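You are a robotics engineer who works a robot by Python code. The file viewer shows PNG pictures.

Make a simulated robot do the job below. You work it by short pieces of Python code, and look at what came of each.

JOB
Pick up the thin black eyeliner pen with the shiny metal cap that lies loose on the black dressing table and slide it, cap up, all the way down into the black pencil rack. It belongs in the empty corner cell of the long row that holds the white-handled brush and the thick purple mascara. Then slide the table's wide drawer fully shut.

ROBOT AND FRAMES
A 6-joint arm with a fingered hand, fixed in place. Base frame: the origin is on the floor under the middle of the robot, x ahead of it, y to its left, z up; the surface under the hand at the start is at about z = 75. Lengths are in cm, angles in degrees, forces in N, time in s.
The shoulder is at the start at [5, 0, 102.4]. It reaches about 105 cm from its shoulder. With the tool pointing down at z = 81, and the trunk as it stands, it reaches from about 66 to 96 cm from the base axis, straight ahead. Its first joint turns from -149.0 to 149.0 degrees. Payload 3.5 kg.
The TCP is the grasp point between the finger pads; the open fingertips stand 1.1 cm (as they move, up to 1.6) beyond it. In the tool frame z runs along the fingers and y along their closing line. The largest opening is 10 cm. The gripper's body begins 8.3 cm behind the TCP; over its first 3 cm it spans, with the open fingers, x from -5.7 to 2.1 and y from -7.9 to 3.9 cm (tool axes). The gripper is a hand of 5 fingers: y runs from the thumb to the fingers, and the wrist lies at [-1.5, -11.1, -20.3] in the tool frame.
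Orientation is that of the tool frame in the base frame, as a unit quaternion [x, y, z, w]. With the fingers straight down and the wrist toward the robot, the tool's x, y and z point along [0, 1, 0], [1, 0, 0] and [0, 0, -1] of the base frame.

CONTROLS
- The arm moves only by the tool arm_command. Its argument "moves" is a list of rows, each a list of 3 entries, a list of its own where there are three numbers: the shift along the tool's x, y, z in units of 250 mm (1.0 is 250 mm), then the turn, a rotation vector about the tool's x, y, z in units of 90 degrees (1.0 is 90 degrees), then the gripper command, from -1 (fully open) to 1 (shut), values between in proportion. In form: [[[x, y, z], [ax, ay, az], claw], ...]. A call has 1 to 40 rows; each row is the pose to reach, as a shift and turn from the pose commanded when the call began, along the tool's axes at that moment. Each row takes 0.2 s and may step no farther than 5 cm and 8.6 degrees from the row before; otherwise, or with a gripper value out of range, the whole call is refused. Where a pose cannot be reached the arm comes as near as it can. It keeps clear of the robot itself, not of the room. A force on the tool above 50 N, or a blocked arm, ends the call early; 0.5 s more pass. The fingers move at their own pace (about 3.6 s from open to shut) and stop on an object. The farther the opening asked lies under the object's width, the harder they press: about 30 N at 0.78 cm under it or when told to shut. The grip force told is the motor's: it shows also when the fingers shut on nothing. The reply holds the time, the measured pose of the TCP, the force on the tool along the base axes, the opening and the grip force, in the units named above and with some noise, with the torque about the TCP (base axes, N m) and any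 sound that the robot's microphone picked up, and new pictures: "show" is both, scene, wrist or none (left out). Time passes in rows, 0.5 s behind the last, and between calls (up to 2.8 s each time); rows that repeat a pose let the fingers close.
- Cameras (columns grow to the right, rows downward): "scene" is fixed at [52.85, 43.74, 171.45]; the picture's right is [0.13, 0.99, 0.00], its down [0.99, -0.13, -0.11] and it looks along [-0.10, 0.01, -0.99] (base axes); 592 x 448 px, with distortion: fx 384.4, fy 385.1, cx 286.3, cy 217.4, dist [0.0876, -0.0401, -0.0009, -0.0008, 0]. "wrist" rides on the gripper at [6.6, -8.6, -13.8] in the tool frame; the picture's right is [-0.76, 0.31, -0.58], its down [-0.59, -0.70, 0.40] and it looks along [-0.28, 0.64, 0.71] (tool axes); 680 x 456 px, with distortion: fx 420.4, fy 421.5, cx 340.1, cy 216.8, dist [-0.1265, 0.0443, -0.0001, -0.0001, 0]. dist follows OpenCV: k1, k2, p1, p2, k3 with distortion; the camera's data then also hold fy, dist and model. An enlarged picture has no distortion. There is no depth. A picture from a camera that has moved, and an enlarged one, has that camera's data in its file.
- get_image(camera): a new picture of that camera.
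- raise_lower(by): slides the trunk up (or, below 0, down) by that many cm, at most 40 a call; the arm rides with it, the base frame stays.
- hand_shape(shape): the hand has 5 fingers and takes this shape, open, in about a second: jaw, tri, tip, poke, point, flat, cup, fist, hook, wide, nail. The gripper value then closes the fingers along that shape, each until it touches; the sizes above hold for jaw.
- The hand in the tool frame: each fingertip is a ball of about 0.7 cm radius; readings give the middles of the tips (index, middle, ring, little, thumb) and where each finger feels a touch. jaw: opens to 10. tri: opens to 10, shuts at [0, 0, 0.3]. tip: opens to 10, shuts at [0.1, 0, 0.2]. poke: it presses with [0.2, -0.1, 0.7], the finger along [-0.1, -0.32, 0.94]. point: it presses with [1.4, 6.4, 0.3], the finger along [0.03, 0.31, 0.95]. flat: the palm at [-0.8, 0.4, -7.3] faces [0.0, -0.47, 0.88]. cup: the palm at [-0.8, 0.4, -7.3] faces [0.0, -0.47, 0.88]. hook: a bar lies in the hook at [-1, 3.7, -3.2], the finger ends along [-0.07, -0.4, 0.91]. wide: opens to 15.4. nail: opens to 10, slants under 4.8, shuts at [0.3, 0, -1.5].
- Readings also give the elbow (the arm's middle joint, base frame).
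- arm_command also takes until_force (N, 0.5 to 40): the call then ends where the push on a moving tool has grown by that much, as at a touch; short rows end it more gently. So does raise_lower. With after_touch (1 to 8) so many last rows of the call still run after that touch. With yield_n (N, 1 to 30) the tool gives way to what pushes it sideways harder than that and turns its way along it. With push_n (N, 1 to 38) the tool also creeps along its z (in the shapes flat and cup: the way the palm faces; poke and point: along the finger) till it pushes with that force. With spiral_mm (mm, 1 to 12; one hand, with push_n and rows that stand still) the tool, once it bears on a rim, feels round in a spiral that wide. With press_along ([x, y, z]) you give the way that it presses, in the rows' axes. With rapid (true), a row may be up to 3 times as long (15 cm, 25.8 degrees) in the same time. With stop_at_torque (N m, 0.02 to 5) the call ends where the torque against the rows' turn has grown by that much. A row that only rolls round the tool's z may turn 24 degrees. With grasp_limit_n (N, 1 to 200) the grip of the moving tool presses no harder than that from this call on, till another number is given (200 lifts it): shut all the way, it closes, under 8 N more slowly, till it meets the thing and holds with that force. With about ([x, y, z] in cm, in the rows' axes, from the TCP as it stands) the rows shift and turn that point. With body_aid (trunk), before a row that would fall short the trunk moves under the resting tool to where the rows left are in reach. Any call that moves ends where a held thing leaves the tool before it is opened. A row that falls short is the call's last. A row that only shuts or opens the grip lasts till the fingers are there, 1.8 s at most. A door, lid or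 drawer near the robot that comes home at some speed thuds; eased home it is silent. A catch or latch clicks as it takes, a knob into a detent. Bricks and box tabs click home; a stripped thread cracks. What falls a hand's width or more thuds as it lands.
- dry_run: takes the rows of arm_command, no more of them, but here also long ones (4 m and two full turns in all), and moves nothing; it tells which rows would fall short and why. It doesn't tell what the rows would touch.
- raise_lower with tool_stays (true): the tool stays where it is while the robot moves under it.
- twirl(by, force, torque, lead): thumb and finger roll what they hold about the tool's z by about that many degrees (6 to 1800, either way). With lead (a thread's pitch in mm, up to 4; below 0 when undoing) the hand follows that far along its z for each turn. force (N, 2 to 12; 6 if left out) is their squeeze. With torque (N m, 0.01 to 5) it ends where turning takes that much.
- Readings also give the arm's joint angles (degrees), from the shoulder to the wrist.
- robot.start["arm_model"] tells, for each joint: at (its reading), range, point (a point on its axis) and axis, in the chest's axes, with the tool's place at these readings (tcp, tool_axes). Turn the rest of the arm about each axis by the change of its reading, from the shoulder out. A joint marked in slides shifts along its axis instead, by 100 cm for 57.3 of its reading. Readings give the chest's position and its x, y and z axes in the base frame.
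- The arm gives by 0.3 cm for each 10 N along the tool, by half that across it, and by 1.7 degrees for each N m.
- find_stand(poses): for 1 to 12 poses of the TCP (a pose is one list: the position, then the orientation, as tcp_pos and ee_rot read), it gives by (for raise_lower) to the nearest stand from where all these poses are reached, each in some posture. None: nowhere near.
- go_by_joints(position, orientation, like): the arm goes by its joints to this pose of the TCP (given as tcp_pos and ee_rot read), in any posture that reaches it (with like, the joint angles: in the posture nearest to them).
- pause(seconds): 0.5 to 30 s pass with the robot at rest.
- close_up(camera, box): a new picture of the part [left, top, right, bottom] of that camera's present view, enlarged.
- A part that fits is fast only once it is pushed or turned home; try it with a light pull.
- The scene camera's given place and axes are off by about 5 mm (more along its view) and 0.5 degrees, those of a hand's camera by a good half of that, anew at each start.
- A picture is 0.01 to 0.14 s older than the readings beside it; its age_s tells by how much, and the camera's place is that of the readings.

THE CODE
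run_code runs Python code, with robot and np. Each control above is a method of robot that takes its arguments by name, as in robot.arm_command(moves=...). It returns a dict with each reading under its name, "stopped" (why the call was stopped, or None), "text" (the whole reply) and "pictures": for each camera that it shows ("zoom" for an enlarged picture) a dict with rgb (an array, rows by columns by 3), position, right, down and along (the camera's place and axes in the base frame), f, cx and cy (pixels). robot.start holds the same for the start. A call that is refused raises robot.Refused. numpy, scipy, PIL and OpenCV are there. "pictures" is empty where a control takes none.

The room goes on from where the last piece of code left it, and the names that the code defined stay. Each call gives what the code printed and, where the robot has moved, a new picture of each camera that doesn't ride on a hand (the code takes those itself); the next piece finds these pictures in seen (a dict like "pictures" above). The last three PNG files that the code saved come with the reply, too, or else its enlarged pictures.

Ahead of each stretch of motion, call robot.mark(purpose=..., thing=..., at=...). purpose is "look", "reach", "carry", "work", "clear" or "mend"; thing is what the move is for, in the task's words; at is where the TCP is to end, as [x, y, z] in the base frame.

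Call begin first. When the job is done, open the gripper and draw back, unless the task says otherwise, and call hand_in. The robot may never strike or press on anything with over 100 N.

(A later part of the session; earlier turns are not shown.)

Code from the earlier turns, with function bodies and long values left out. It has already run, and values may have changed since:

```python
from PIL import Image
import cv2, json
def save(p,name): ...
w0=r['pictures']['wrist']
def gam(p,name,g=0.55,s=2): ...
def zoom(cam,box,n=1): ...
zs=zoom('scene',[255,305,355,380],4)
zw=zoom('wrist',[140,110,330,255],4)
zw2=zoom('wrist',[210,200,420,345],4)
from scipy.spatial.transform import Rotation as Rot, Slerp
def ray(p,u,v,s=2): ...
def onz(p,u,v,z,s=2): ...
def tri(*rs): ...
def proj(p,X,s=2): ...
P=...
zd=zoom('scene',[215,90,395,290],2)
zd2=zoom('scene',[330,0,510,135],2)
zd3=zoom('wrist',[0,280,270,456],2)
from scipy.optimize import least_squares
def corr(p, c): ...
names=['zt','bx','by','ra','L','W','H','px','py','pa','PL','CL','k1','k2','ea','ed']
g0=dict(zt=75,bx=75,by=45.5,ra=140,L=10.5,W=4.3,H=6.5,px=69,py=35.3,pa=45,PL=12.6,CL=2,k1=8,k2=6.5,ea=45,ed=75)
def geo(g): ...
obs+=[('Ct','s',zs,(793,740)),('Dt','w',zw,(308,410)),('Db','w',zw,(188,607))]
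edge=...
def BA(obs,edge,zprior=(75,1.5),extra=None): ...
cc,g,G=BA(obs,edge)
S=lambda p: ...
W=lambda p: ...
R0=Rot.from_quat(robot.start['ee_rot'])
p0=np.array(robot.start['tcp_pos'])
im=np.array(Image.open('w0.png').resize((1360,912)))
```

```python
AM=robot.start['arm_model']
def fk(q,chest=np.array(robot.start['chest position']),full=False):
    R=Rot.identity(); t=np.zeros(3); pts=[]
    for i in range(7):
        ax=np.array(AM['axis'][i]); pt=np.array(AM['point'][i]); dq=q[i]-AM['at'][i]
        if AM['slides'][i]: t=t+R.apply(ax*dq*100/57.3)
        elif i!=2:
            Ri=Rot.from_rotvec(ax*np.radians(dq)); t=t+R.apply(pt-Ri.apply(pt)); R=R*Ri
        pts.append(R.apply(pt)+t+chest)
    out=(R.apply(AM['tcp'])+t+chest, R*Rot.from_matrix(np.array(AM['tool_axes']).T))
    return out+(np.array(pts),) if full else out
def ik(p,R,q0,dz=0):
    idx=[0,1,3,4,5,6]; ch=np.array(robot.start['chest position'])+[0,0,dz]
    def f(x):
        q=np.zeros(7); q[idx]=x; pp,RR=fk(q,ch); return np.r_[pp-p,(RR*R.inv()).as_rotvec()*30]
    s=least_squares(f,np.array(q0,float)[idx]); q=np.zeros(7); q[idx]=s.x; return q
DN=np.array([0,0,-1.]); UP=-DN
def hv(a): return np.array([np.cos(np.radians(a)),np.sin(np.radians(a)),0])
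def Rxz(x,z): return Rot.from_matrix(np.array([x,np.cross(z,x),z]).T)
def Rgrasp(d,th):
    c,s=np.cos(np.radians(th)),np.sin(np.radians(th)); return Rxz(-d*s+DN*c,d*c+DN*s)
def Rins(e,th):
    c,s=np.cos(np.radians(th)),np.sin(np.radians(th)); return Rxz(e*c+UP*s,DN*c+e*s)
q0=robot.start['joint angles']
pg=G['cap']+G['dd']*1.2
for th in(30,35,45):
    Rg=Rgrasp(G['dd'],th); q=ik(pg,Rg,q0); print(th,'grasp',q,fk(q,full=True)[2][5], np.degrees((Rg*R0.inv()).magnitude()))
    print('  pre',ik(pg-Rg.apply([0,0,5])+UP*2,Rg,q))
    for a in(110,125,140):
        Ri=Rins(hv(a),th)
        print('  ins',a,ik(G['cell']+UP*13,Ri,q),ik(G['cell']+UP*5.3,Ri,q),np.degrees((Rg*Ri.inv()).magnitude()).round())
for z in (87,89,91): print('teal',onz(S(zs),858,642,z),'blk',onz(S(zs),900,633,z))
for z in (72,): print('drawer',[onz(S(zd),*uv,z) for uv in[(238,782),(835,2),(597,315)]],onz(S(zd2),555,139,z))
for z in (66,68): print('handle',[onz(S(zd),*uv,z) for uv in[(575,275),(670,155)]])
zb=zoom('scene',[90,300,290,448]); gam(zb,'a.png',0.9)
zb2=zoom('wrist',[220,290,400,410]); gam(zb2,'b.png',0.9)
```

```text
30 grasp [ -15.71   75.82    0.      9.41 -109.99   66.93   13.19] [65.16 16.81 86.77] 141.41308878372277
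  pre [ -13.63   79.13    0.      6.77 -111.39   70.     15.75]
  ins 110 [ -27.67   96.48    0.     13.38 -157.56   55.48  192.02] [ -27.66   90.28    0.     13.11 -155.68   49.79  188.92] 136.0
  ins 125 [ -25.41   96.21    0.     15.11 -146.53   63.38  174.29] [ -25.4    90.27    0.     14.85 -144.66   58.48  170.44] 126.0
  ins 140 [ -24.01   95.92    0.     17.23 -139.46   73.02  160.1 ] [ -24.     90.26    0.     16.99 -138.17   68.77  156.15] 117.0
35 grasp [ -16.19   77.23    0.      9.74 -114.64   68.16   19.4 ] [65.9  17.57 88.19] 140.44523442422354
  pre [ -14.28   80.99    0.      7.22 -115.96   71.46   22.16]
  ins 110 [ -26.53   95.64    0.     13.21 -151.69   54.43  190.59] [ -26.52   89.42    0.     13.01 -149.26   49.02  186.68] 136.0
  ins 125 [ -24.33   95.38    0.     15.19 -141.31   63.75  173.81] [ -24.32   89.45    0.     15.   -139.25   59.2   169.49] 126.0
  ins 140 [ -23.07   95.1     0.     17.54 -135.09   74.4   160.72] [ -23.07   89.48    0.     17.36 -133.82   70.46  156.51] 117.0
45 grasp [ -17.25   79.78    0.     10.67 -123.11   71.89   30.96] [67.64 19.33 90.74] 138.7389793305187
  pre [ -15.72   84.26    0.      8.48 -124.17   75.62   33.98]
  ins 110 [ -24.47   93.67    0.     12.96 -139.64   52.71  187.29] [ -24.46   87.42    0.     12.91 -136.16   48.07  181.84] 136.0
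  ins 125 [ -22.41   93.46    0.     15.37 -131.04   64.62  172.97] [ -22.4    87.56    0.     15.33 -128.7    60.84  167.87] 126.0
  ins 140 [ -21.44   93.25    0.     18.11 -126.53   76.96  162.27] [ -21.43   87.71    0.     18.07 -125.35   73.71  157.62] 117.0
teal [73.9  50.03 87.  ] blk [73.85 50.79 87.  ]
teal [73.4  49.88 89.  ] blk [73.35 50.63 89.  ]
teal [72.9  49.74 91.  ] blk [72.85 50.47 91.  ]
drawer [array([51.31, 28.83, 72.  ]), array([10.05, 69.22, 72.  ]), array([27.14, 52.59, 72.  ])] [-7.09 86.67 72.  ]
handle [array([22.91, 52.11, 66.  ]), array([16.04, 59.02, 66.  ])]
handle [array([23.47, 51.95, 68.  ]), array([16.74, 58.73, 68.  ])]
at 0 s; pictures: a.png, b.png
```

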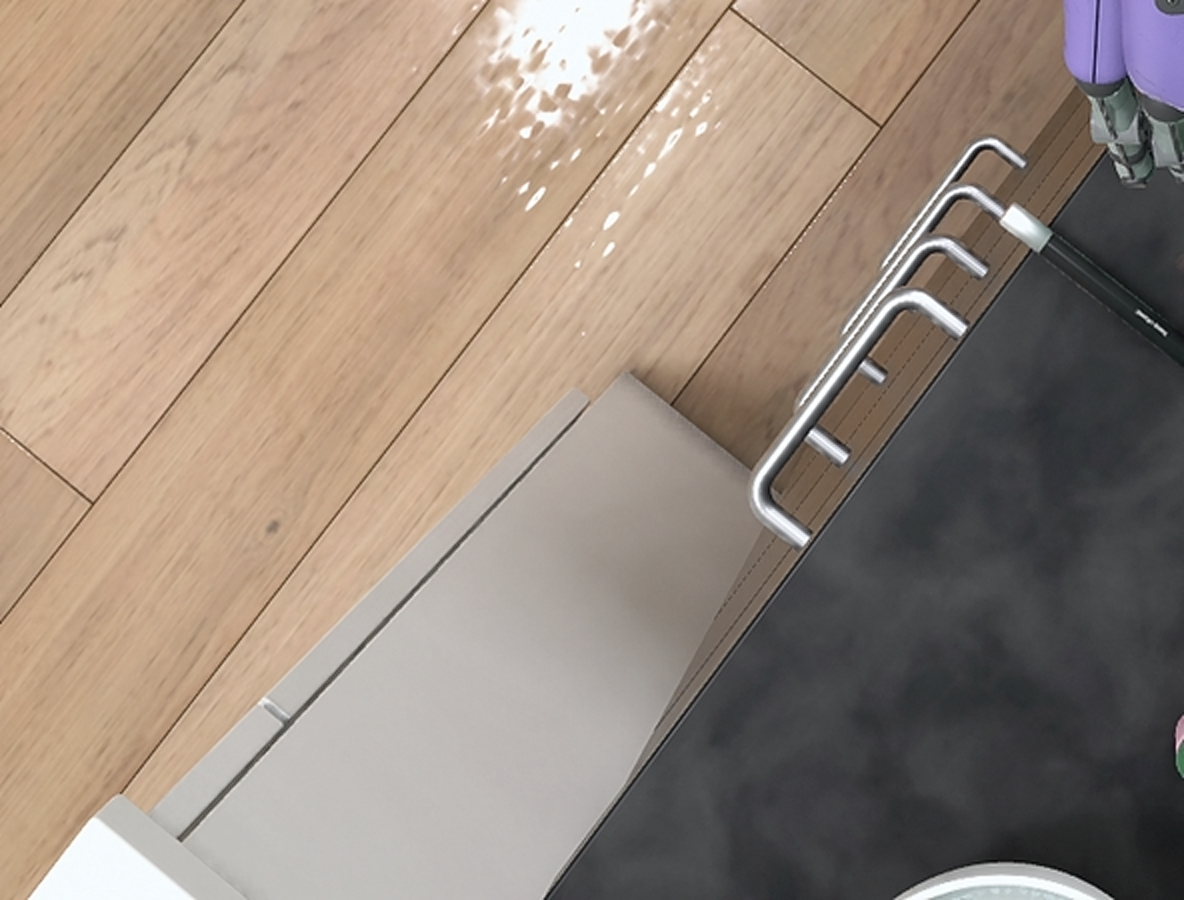

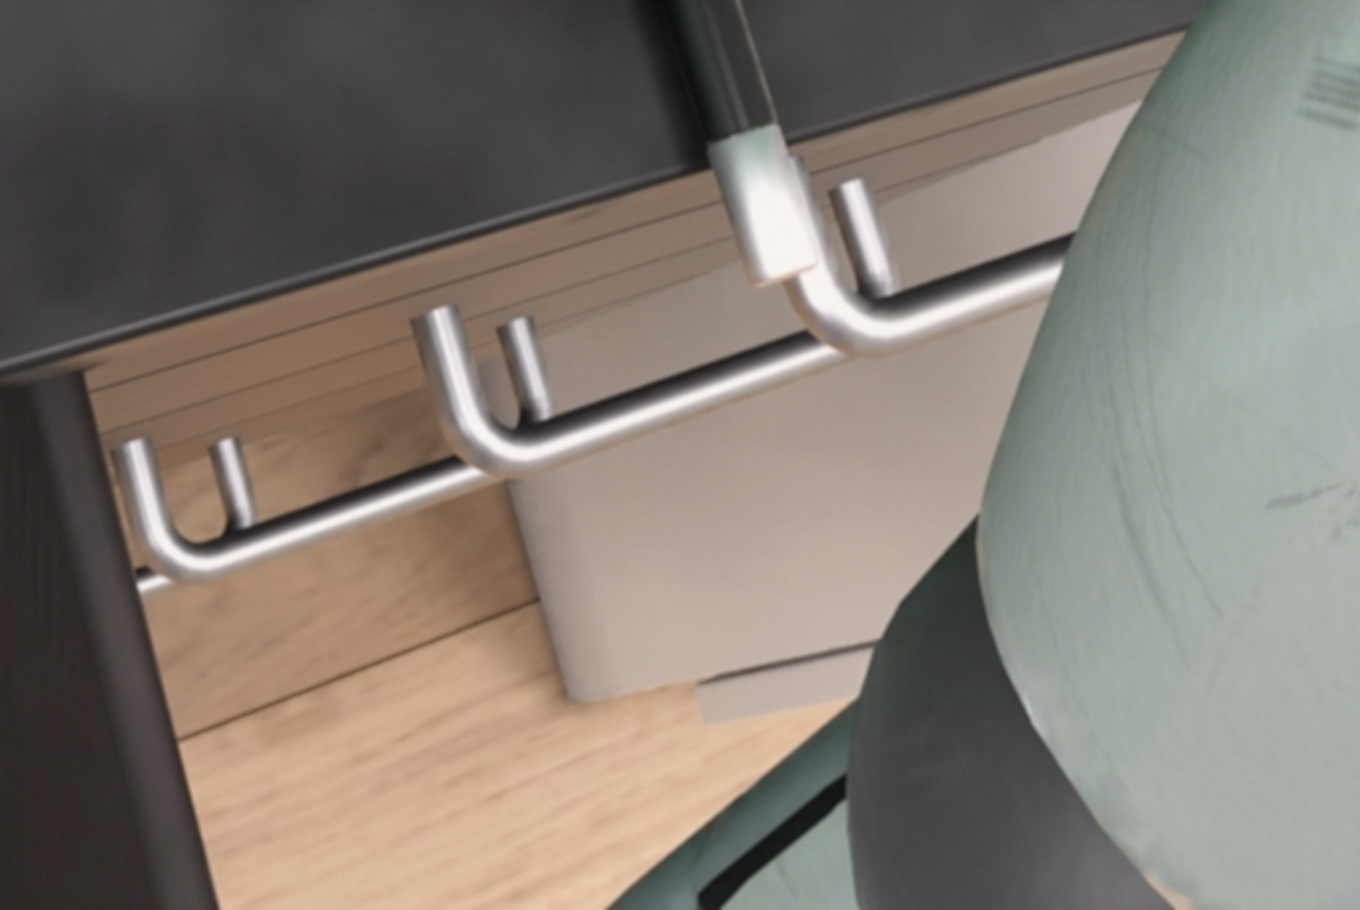

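```python
print('cab',onz(S(zb),628,372,0),[onz(S(zb),120,795,z) for z in(75,80,85,90)])
print('side handles',tri(ray(S(zb),965,330),ray(W(zb2),785,160)),tri(ray(S(zb),985,270),ray(W(zb2),435,313)),tri(ray(S(zb),846,457),ray(W(zb2),848,185)))
cmd=dict(p=p0.copy(),R=R0,c=-1.0)
def claw(w): return float(np.clip(1-2*w/10.,-1,1))
def rows(poses):
    out=[]
    for p,R,c in poses:
        out.append([(cmd['R'].inv().apply(p-cmd['p'])/25).tolist(),((cmd['R'].inv()*R).as_rotvec()/(np.pi/2)).tolist(),float(c)])
    return out
def ease(t,a=0.25):
    t=np.clip(t,0,1); v=1/(1-a)
    return np.where(t<a,v*t*t/(2*a),np.where(t>1-a,1-v*(1-t)**2/(2*a),v*(t-a/2)))
def bez(pts,s):
    pts=[np.array(p,float) for p in pts]
    while len(pts)>1: pts=[a*(1-s)+b*s for a,b in zip(pts,pts[1:])]
    return pts[0]
def slerp(Ra,Rb,s): return Ra*Rot.from_rotvec((Ra.inv()*Rb).as_rotvec()*float(s))
def path(pts,R,c,n,a=0.25):
    return [(bez([cmd['p']]+list(pts),float(ease(i/n,a))),slerp(cmd['R'],R,ease(i/n,a)),c) for i in range(1,n+1)]
last=robot.start
def check(poses,every=2):
    q=last['joint angles']; pp,RR=cmd['p'],cmd['R']; dz=last['chest position'][2]-robot.start['chest position'][2]
    for i,(p,R,c) in enumerate(poses):
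        q=ik(p,R,q,dz)
        if i%every==0 or i==len(poses)-1: print(i,p,'q',q.round(0),'cam',(p+R.apply([6.6,-8.6,-13.8])).round(0),'wr',(p+R.apply([-1.5,-11.1,-20.3])).round(0),round(np.linalg.norm(p-pp),1),round(np.degrees((R*RR.inv()).magnitude()),1))
        pp,RR=p,R
    print(robot.dry_run(moves=rows(poses))['text'])
def go(poses,**k):
    global last
    r=robot.arm_command(moves=rows(poses),**k); last=r; print(r['text'])
    p,R,c=poses[-1]
    if r['stopped']: print('STOPPED',r['stopped']); p=np.array(r['tcp_pos']); R=Rot.from_quat(r['ee_rot'])
    print('err',np.array(r['tcp_pos'])-poses[-1][0],np.degrees((Rot.from_quat(r['ee_rot'])*poses[-1][1].inv()).as_rotvec()))
    cmd.update(p=np.array(p),R=R,c=c); return r
TH=38
Rg=Rgrasp(G['dd'],TH)
pre=pg-Rg.apply([0,0,4])+UP*2
ps=path([pre],Rg,claw(3.6),23); check(ps)
```

```text
cab [87.85  1.27  0.  ] [array([85.9 , -1.53, 75.  ]), array([84.18,  0.82, 80.  ]), array([82.47,  3.17, 85.  ]), array([80.75,  5.53, 90.  ])]
side handles (array([74.26, 32.65, 67.15]), [0.01, 0.01]) (array([74.27, 32.57, 54.07]), [0.04, 0.04]) (array([82.18, 24.78, 53.92]), [0.02, 0.02])
0 [58.42 46.12 96.47] q [-47. 103.   0.   9. -27. -77.  46.] cam [ 50.  53. 110.] wr [ 47.  45. 117.] 0.1 0.7
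2 [58.76 45.64 95.79] q [-46. 102.   0.   8. -27. -72.  41.] cam [ 49.  52. 109.] wr [ 47.  43. 116.] 0.6 3.5
4 [59.45 44.69 94.44] q [-45. 100.   0.   6. -26. -64.  31.] cam [ 48.  49. 107.] wr [ 46.  41. 113.] 1.0 6.3
6 [60.41 43.35 92.54] q [-42.  98.   0.   5. -21. -51.  15.] cam [ 46.  45. 103.] wr [ 46.  37. 110.] 1.3 8.1
8 [61.39 41.98 90.6 ] q [-38.  94.   0.   3.  -9. -40.  -8.] cam [46. 41. 99.] wr [ 47.  33. 107.] 1.3 8.1
10 [62.37 40.61 88.66] q [-34.  91.   0.   3.  12. -33. -41.] cam [47. 36. 96.] wr [ 49.  29. 104.] 1.3 8.1
12 [63.35 39.24 86.71] q [-29.  88.   0.   3.  38. -34. -79.] cam [49. 31. 92.] wr [ 51.  25. 101.] 1.3 8.1
14 [64.33 37.87 84.77] q [ -24.   85.    0.    4.   55.  -43. -109.] cam [52. 26. 89.] wr [54. 22. 98.] 1.3 8.1
16 [65.32 36.5  82.82] q [ -20.   83.    0.    5.   62.  -54. -130.] cam [55. 22. 86.] wr [58. 19. 96.] 1.3 8.1
18 [66.17 35.32 81.14] q [ -17.   82.    0.    7.   63.  -64. -144.] cam [59. 20. 84.] wr [61. 17. 94.] 1.0 6.3
20 [66.68 34.6  80.13] q [ -15.   82.    0.    8.   62.  -70. -152.] cam [62. 18. 83.] wr [63. 16. 94.] 0.6 3.5
22 [66.85 34.36 79.79] q [ -15.   82.    0.    8.   62.  -72. -154.] cam [62. 18. 83.] wr [64. 16. 93.] 0.1 0.7
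every row is in reach
fingertips at the last pose, as now bent (base frame): [[62.6, 37.8, 79.5], [63.4, 38.9, 80.6], [63.9, 39.4, 82.2], [63.7, 38.6, 84.6], [71.0, 30.3, 79.7]]
at 0 s; pictures: scene
```

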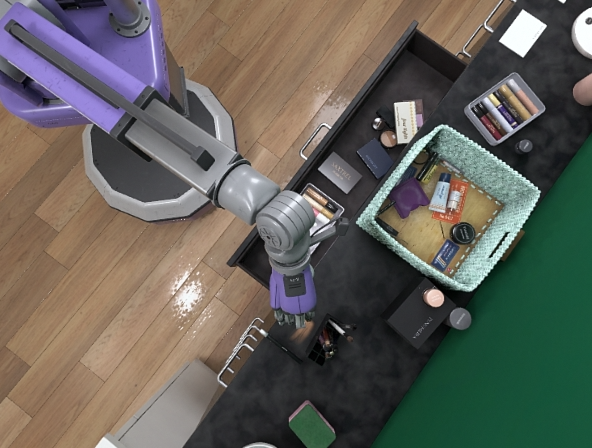

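```python
robot.mark(purpose='reach',thing='thin black eyeliner pen',at=pg.round(1).tolist())
r=robot.hand_shape(shape='tip'); print(r['text']); last=r
r=go(path([pre],Rg,claw(3.6),24),show='wrist')
w1=r['pictures']['wrist']; gam(w1,'a.png',0.7); r1=r
```

```text
time_s: 0.9
tcp_pos: [58.43, 46.15, 96.54]
ee_rot: [0.707, 0.707, -0.001, 0.0]
force: [-0.7, 0.3, 0.0]
ft_torque: [0.03, 0.05, 0.0]
width: 9.98
gripper_force: 0.1
shape: tip
fingertips: [[0.06, 5.48, -0.02], [-0.88, -1.08, -2.99], [-2.45, -1.59, -3.55], [-3.48, -1.33, -4.24], [-0.05, -5.74, 0.35]]
joint angles: [-46.5, 103.4, 0.0, 8.6, -26.5, -77.4, 46.2]
elbow: [40.03, 37.49, 114.64]
trunk travel left (down, up): [-51.9, 19.1]
chest position: [0.06, 0.06, 102.46]
chest axes: [[1.0, 0.0, -0.0005], [0.0, 1.0, -0.0017], [0.0005, 0.0017, 1.0]]
time_s: 6.8
tcp_pos: [66.66, 34.26, 79.95]
ee_rot: [-0.346, 0.83, 0.17, 0.403]
force: [0.0, -0.4, 0.5]
ft_torque: [0.03, -0.03, -0.01]
width: 3.26
gripper_force: 0.1
shape: tip
fingertips: [[0.06, 2.52, 0.43], [-0.89, -1.11, -3.31], [-2.35, -1.71, -4.06], [-3.33, -1.6, -4.86], [-0.08, -2.61, 0.26]]
joint angles: [-14.7, 81.9, 0.0, 7.8, 61.7, -72.5, -154.1]
elbow: [54.39, 12.99, 94.94]
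joints allow a turn about the tool's z of: [110.0, -40.0]
trunk travel left (down, up): [-51.9, 19.1]
chest position: [0.16, 0.15, 102.51]
chest axes: [[1.0, 0.0, -0.0008], [0.0, 1.0, -0.0011], [0.0008, 0.0011, 1.0]]
err [-0.19 -0.1   0.16] [ 0.05  0.22 -0.02]
at 7 s; pictures: scene, a.png
```

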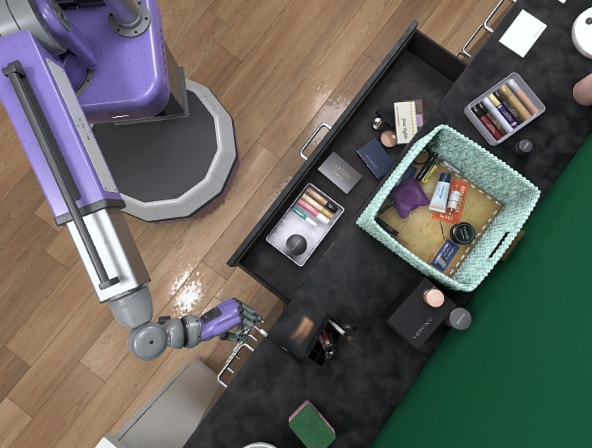

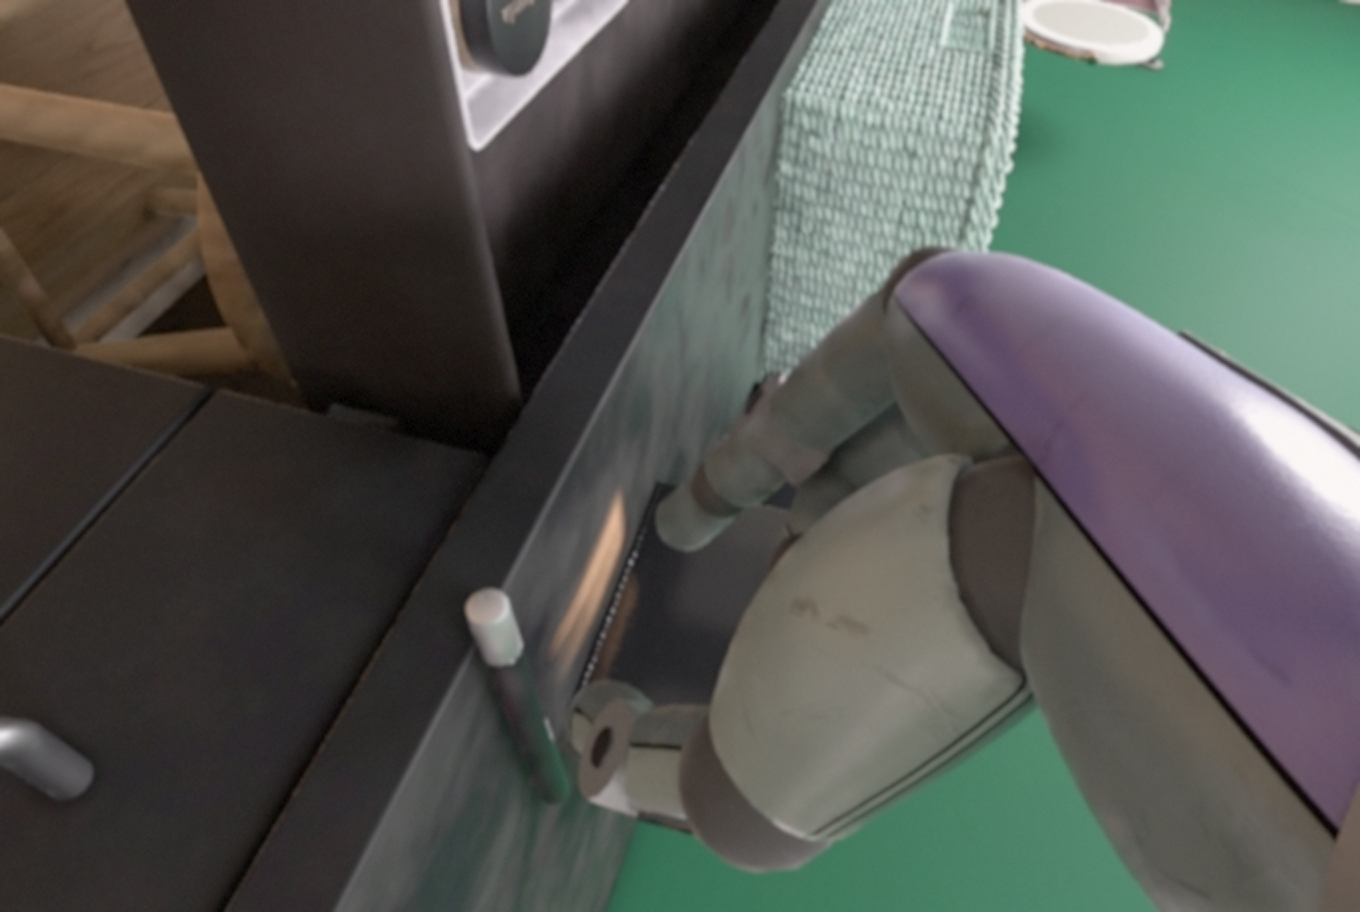

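```python
zw3=zoom('wrist',[170,230,440,412],4); gam(zw3,'a.png',0.55)
zs2=zoom('scene',[215,285,315,360],4); gam(zs2,'b.png',0.7)
zs3=zoom('scene',[255,170,375,300],2); gam(zs3,'c.png',0.7)
for p in (w1,zw3): print({k:v for k,v in p.items() if k!='rgb'})
for i in range(4):
    r=robot.get_image(camera='wrist'); print(r.keys(), r['pictures']['wrist']['position'],r['pictures']['wrist']['along']*100)
R1=Rot.from_quat(r1['ee_rot']); print(R1.inv().apply(w1['position']-r1['tcp_pos']))
```

```text
{'position': array([62.42, 17.39, 83.31]), 'right': array([-0.2 ,  0.22,  0.95]), 'down': array([ 0.98, -0.01,  0.21]), 'along': array([ 0.06,  0.97, -0.21]), 'f': 420.4, 'cx': 340.1, 'cy': 216.8, 'fy': 421.5, 'dist': array([-0.13,  0.04, -0.  , -0.  ,  0.  ]), 'model': 'radial', 'age_s': 0.046}
{'position': array([62.42, 17.39, 83.31]), 'right': array([-0.2 ,  0.22,  0.95]), 'down': array([ 0.98, -0.01,  0.21]), 'along': array([ 0.06,  0.97, -0.21]), 'f': 1004.2, 'cx': 429.2, 'cy': -31.5, 'age_s': 0.046}
dict_keys(['stopped', 'text', 'taken', 'pictures']) [62.42 17.39 83.31] [  6.07  97.47 -21.5 ]
dict_keys(['stopped', 'text', 'taken', 'pictures']) [62.42 17.39 83.31] [  6.07  97.47 -21.5 ]
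dict_keys(['stopped', 'text', 'taken', 'pictures']) [62.42 17.39 83.31] [  6.07  97.47 -21.5 ]
dict_keys(['stopped', 'text', 'taken', 'pictures']) [62.42 17.39 83.31] [  6.07  97.47 -21.5 ]
[  6.58  -8.83 -13.88]
at 7 s; pictures: a.png, b.png, c.png
```

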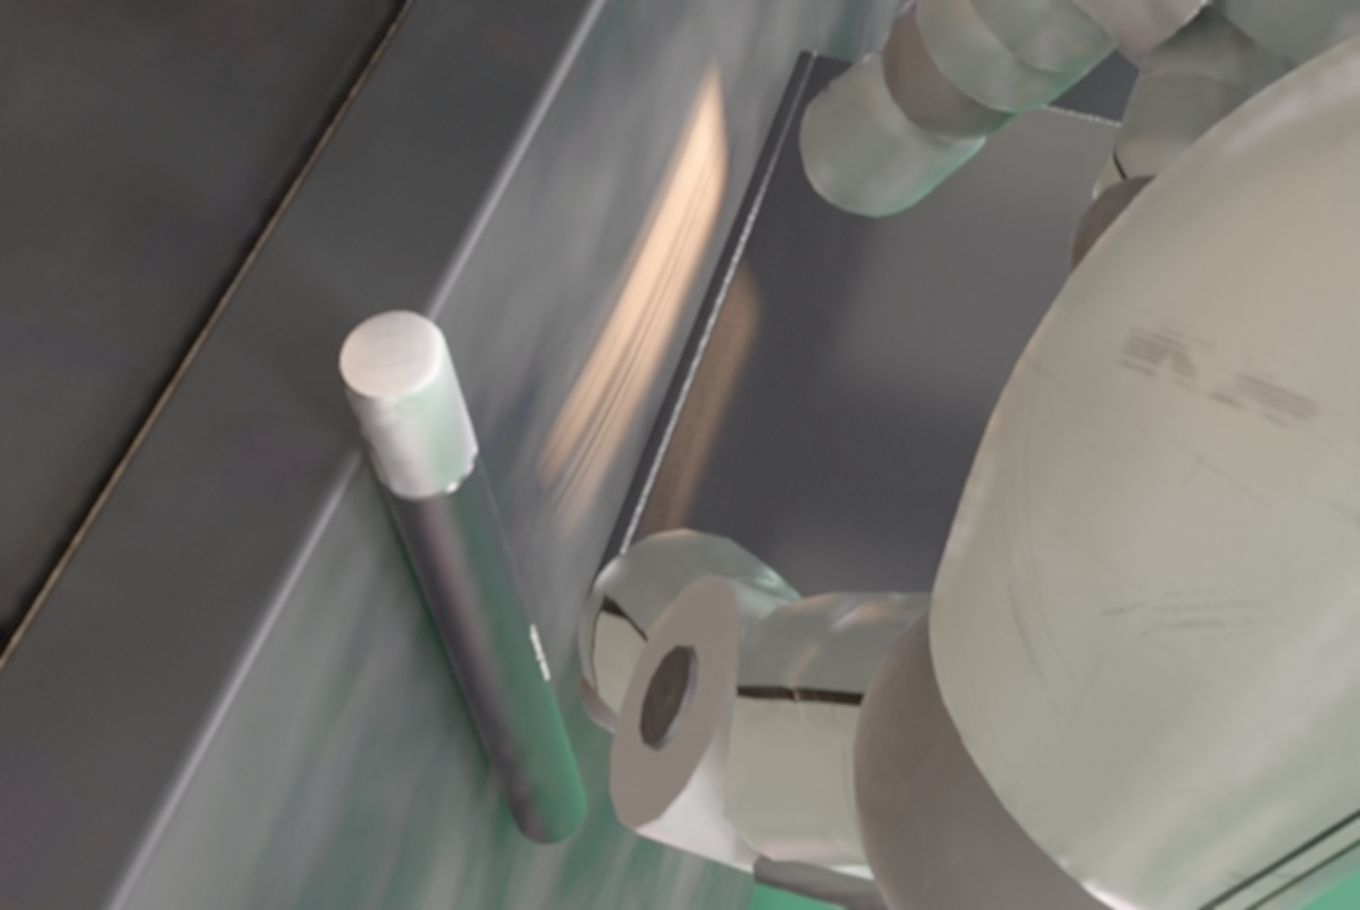

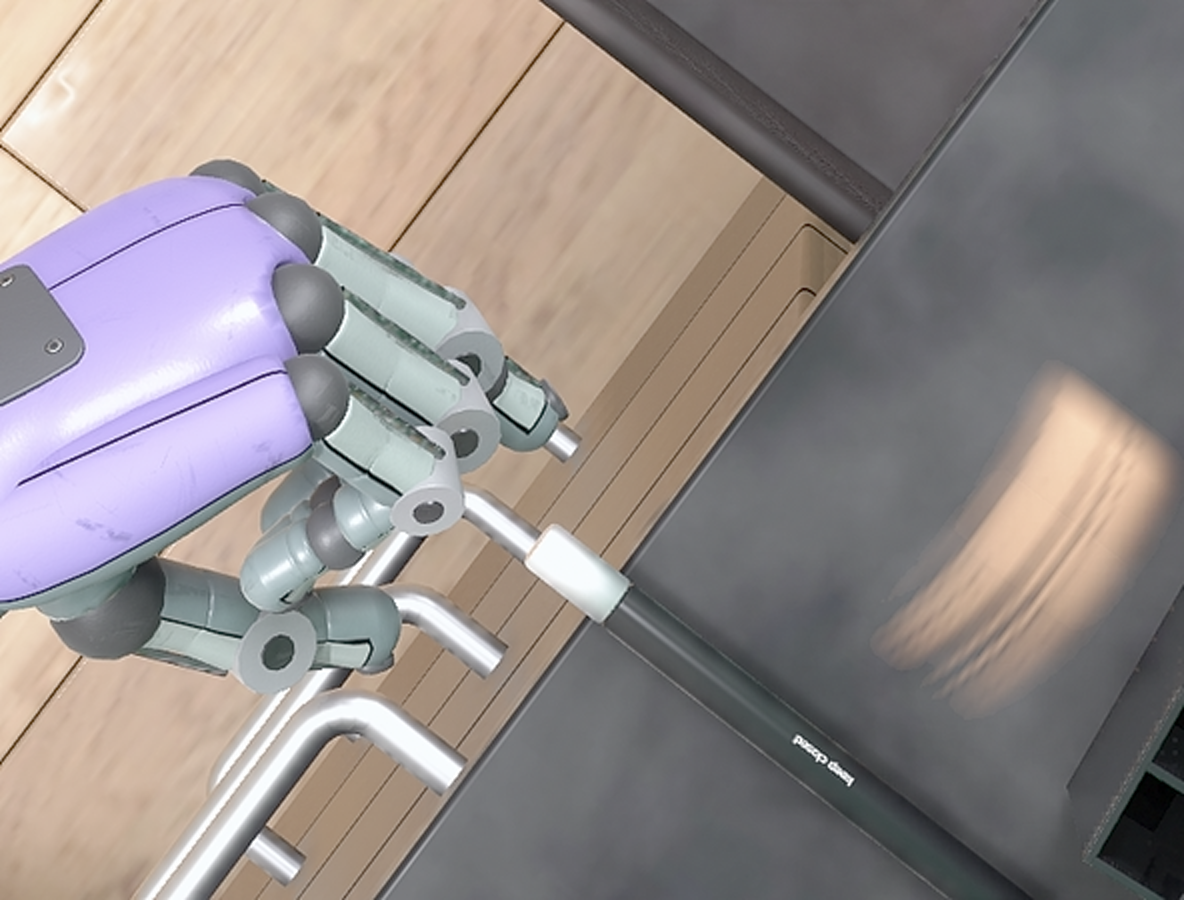

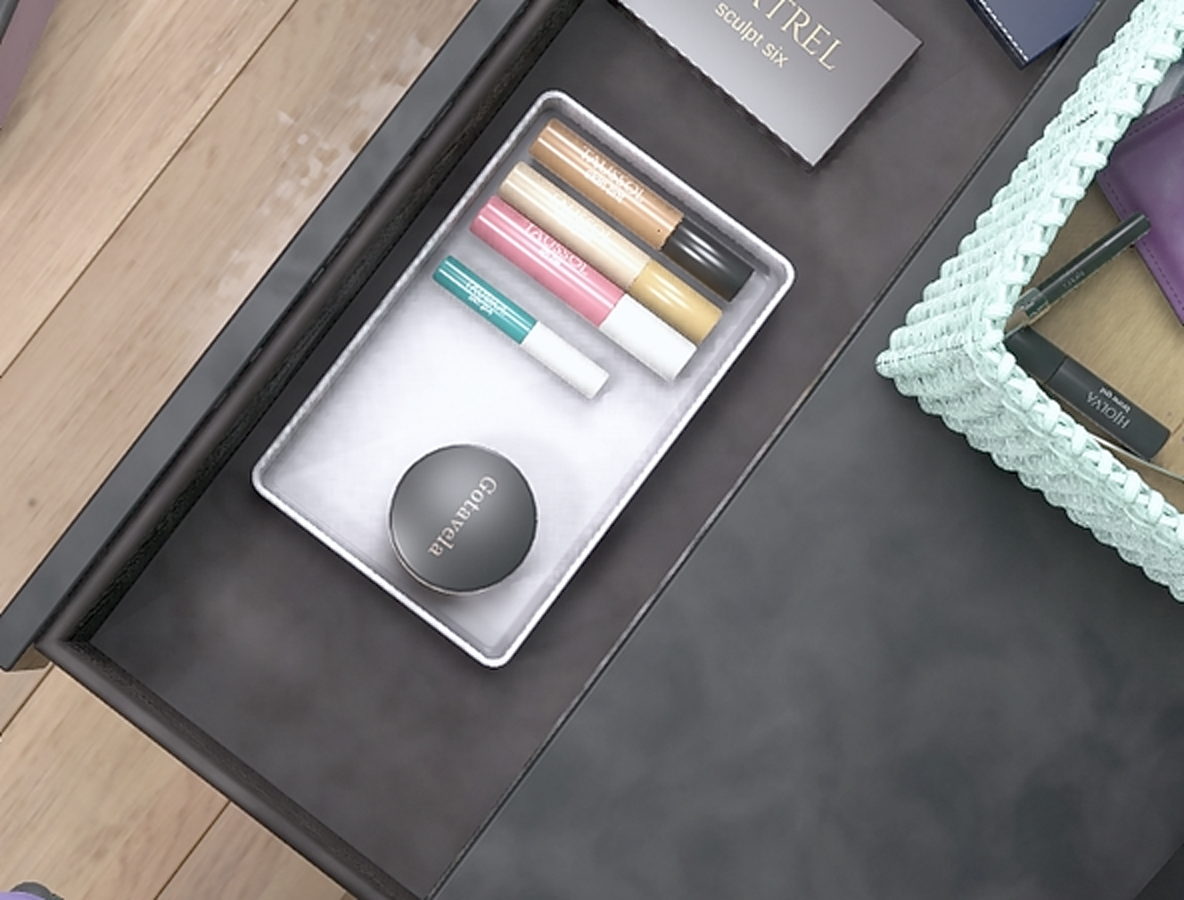

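```python
obs2=obs+[('cap','w',zw3,(393,355)),('junc','w',zw3,(422,452)),('tail','w',zw3,(549,812)),('Ab','w',zw3,(803,52)),('d','w',zw3,(533,627)),('k','w',zw3,(547,679)),
 ('h1','s',zs2,(455,778)),('h1','w',w1,(66,775)),('h1','w',zb2,(778,165)),
 ('h2','s',zs2,(496,665)),('h2','w',zb2,(435,313)),('h2b','s',zs2,(295,873)),('h2b','w',zb2,(848,185)),
 ('tray','s',zs3,(497,664)),('tray','w',zd3,(610,628)),('tray','w',w1,(476,147))]
edge2=edge+[('w',zw3,(598,2)),('w',zw3,(112,905))]
cc,g,G=BA(obs2,edge2)
for k in G: print(k,G[k])
for k,c_,p,uv in obs2[-17:]: print(k,c_,proj(corr(p,cc[c_]),G[k])-uv)
def over(p,pc,pts,name,gm=0.6):
    a=(255*(np.asarray(p['rgb'])/255.)**gm).astype(np.uint8); a=cv2.resize(a,None,fx=2,fy=2,interpolation=cv2.INTER_CUBIC)
    for X,rad in pts:
        cv2.circle(a,tuple(proj(pc,X).round().astype(int).tolist()),max(2,int(2*pc['f']*rad/((X-pc['position'])@pc['along']))),(255,0,0),1)
    Image.fromarray(a).save(name)
def tips(r): return np.array(r['tcp_pos'])+Rot.from_quat(r['ee_rot']).apply(r['fingertips'])
pts=[(X,.7) for X in tips(r1)]+[(G[k],.5) for k in('cap','junc','tail')]
over(zw3,W(zw3),pts,'a.png'); over(zs2,S(zs2),pts,'b.png')
```

```text
cost 29.511120220383766 135
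{'s': array([ 0.21, -0.05,  0.27,  0.38,  0.12,  0.05]), 'w': array([ 0.13, -0.18,  0.16,  0.15, -0.09, -0.03])}
{'zt': (np.float64(74.98), np.float64(0.3)), 'bx': (np.float64(74.69), np.float64(0.1)), 'by': (np.float64(45.94), np.float64(0.17)), 'ra': (np.float64(141.53), np.float64(0.25)), 'L': (np.float64(10.45), np.float64(0.08)), 'W': (np.float64(4.03), np.float64(0.04)), 'H': (np.float64(5.99), np.float64(0.08)), 'px': (np.float64(68.4), np.float64(0.09)), 'py': (np.float64(35.9), np.float64(0.16)), 'pa': (np.float64(45.28), np.float64(0.41)), 'PL': (np.float64(12.37), np.float64(0.13)), 'CL': (np.float64(1.96), np.float64(0.09)), 'k1': (np.float64(21.99), np.float64(nan)), 'k2': (np.float64(7.8), np.float64(0.0)), 'ea': (np.float64(45.37), np.float64(0.22)), 'ed': (np.float64(75.33), np.float64(0.15))}
Bb [74.69 45.94 74.98]
Bt [74.69 45.94 80.97]
Ab [66.51 52.44 74.98]
At [66.51 52.44 80.97]
Ct [77.2  49.1  80.97]
Cb [77.2  49.1  74.98]
Dt [69.02 55.6  80.97]
Db [69.02 55.6  74.98]
midEnd [75.88 47.57 80.97]
x45 [74.27 48.85 80.97]
x12 [69.44 52.69 80.97]
cell [74.48 47.45 80.97]
e [-0.78  0.62  0.  ]
f [0.62 0.78 0.  ]
dd [0.7  0.71 0.  ]
cap [68.4 35.9 75.5]
junc [69.78 37.3  75.5 ]
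tail [77.1 44.7 75.5]
bluecap [72.56 52.08 87.84]
browncap [70.69 51.07 91.07]
d [72.77 40.6  75.99]
greencap [72.38 50.94 89.93]
h1 [74.62 32.67 66.72]
h2 [74.74 32.62 53.77]
h2b [77.43 28.24 61.44]
k [73.81 41.65 75.96]
masc [71.13 49.96 89.32]
orangetip [70.08 50.23 91.9 ]
tray [54.68 47.95 66.04]
whitej [69.17 54.1  88.54]
Db w [-0.41  1.58]
cap w [-1.04  1.1 ]
junc w [4.17 0.94]
tail w [ 2.34 -4.77]
Ab w [-1.5  -2.24]
d w [-1.12  1.15]
k w [-1.29 -1.99]
h1 s [-1.01 -0.63]
h1 w [1.14 3.43]
h1 w [-2.97 -1.59]
h2 s [-0.75 -0.58]
h2 w [-0.83 -3.14]
h2b s [2.17 1.66]
h2b w [ 2.23 40.11]
tray s [-1.23  1.19]
tray w [-2.81  0.66]
tray w [1.16 1.4 ]
at 7 s; pictures: a.png, b.png
```

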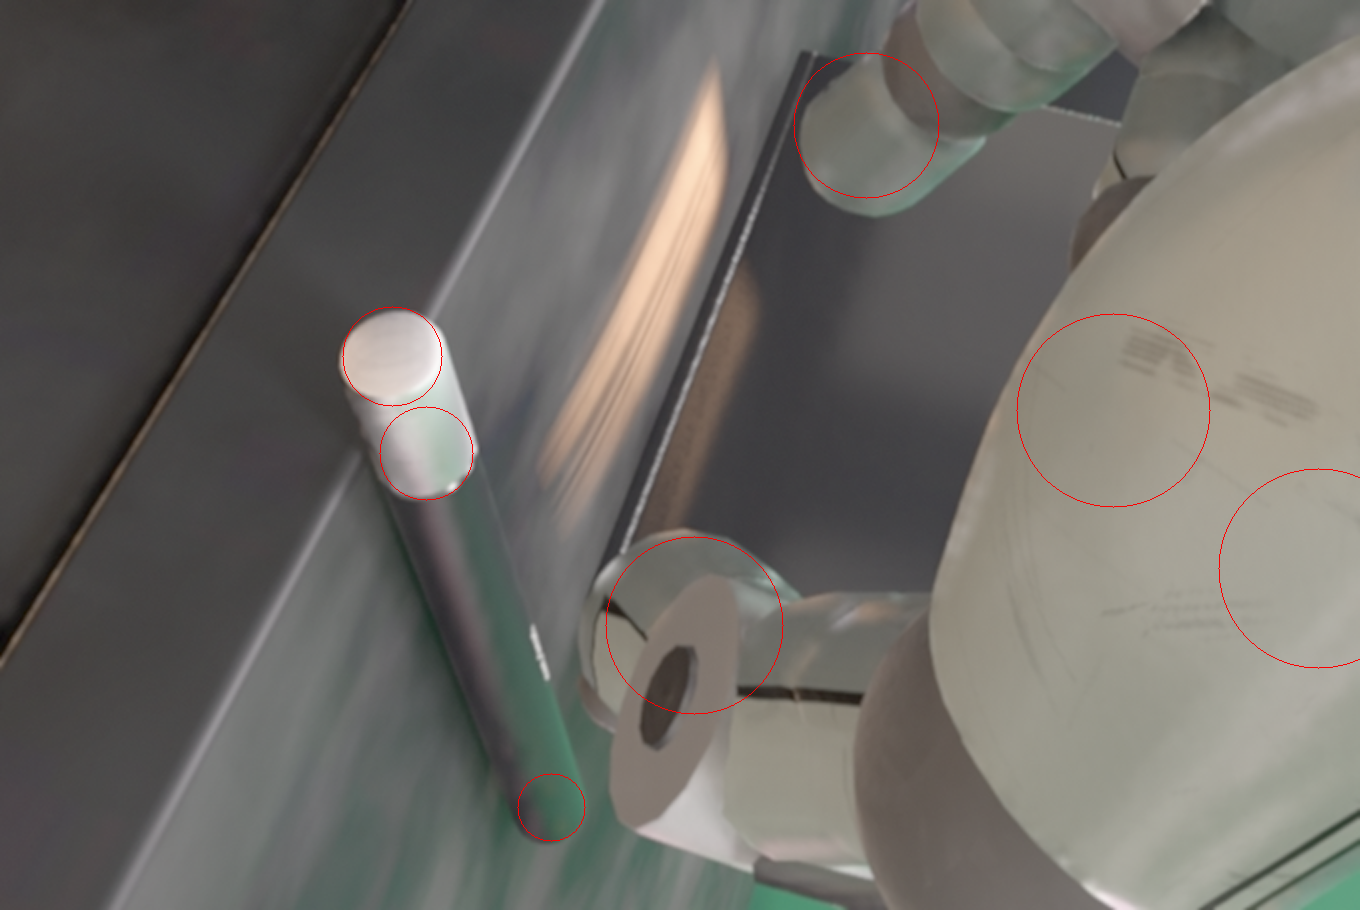

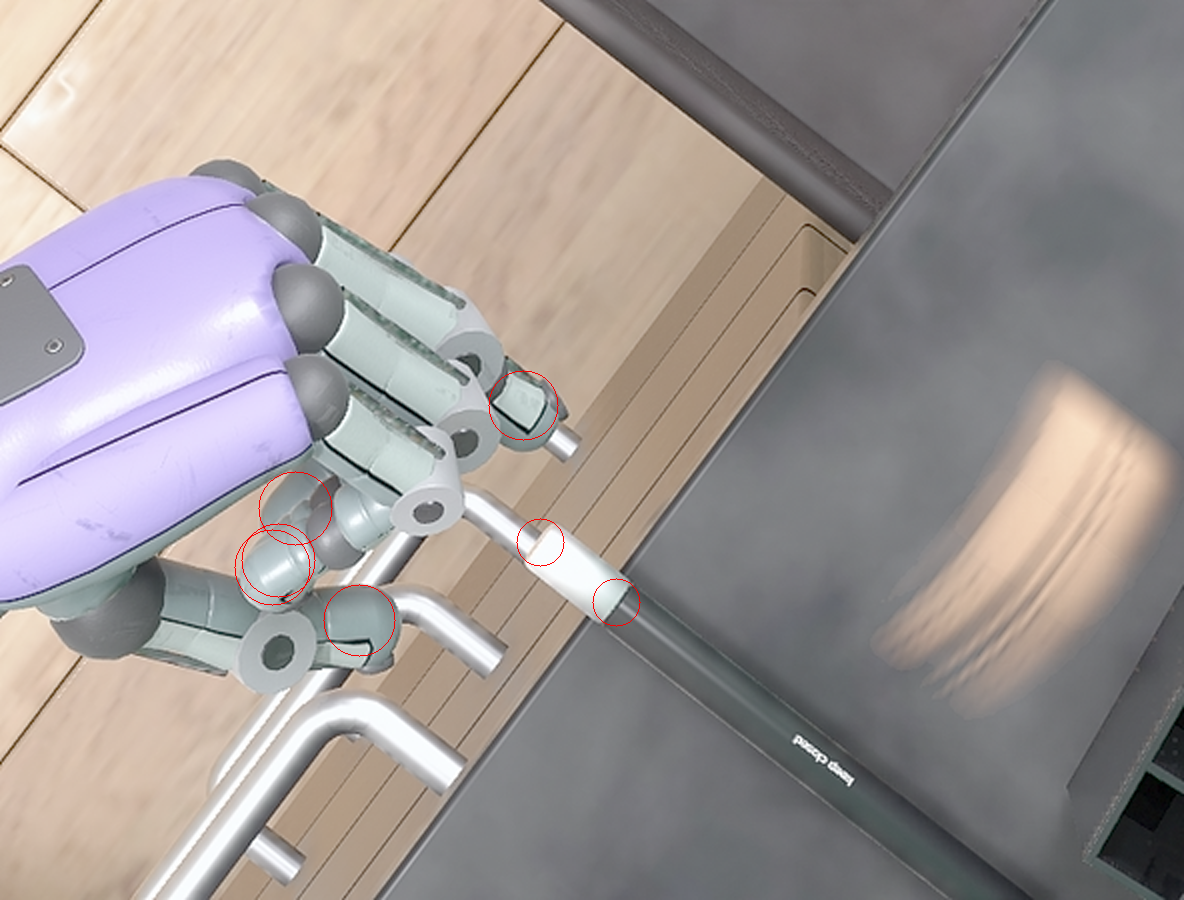

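```python
obs2=[o for o in obs2 if o[0]!='h2b']
cc,g,G=BA(obs2,edge2,zprior=(75,0.5))
cmd['p']=np.array(r1['tcp_pos'])
ball=G['cap']+G['dd']*1.05
pg=ball-Rg.apply([0,-0.05,0.3]); print(pg)
robot.mark(purpose='reach',thing='thin black eyeliner pen',at=pg.round(1).tolist())
r2=go(path([pg],Rg,claw(2.4),8),until_force=4,show='wrist')
zw4=zoom('wrist',[260,240,500,420],3); zs4=zoom('scene',[225,295,325,370],3)
pts=[(X,.7) for X in tips(r2)[[0,4]]]+[(G[k],.5) for k in('cap','junc','tail')]
over(zw4,W(zw4),pts,'a.png'); over(zs4,S(zs4),pts,'b.png'); print(tips(r2)[[0,4]],ball)
```

```text
cost 11.124684344700192 131
{'s': array([ 0.27, -0.01,  0.23,  0.41,  0.1 ,  0.12]), 'w': array([ 0.14, -0.15,  0.16,  0.21, -0.08, -0.01])}
{'zt': (np.float64(75.0), np.float64(0.26)), 'bx': (np.float64(74.69), np.float64(0.09)), 'by': (np.float64(45.92), np.float64(0.15)), 'ra': (np.float64(141.48), np.float64(0.25)), 'L': (np.float64(10.45), np.float64(0.07)), 'W': (np.float64(4.03), np.float64(0.04)), 'H': (np.float64(5.98), np.float64(0.08)), 'px': (np.float64(68.39), np.float64(0.08)), 'py': (np.float64(35.89), np.float64(0.14)), 'pa': (np.float64(45.27), np.float64(0.41)), 'PL': (np.float64(12.36), np.float64(0.12)), 'CL': (np.float64(1.95), np.float64(0.09)), 'k1': (np.float64(-8.3), np.float64(0.0)), 'k2': (np.float64(11.61), np.float64(nan)), 'ea': (np.float64(45.31), np.float64(0.22)), 'ed': (np.float64(75.35), np.float64(0.14))}
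[68.93 36.51 75.71]
time_s: 9.9
tcp_pos: [68.91, 36.36, 75.92]
ee_rot: [-0.346, 0.83, 0.169, 0.404]
force: [-0.1, -0.7, 1.1]
ft_torque: [-0.01, -0.02, -0.02]
width: 2.28
gripper_force: 0.0
shape: tip
fingertips: [[-0.06, 1.93, 0.4], [-0.89, -1.11, -3.31], [-2.35, -1.71, -4.06], [-3.33, -1.6, -4.86], [-0.03, -2.0, 0.34]]
touch: [-, -, -, -, [0.08, -2.09, 1.19]]
joint angles: [-16.1, 78.6, 0.0, 9.7, 62.7, -69.7, -156.5]
elbow: [56.86, 14.87, 91.43]
joints allow a turn about the tool's z of: [110.0, -30.0]
trunk travel left (down, up): [-51.9, 19.1]
chest position: [0.15, 0.14, 102.51]
chest axes: [[1.0, 0.0, -0.0007], [0.0, 1.0, -0.0011], [0.0007, 0.0011, 1.0]]
stopped in row 8: the force on the tool changed by as much as was asked; the commanded pose now lies on the row's line, as far along as the tool got
STOPPED stopped in row 8: the force on the tool changed by as much as was asked; the commanded pose now lies on the row's line, as far along as the tool got
err [-0.02 -0.15  0.21] [-0.01  0.09 -0.09]
[[67.79 37.97 75.72]
 [70.53 35.16 75.73]] [69.13 36.64 75.52]
at 10 s; pictures: scene, a.png, b.png
```

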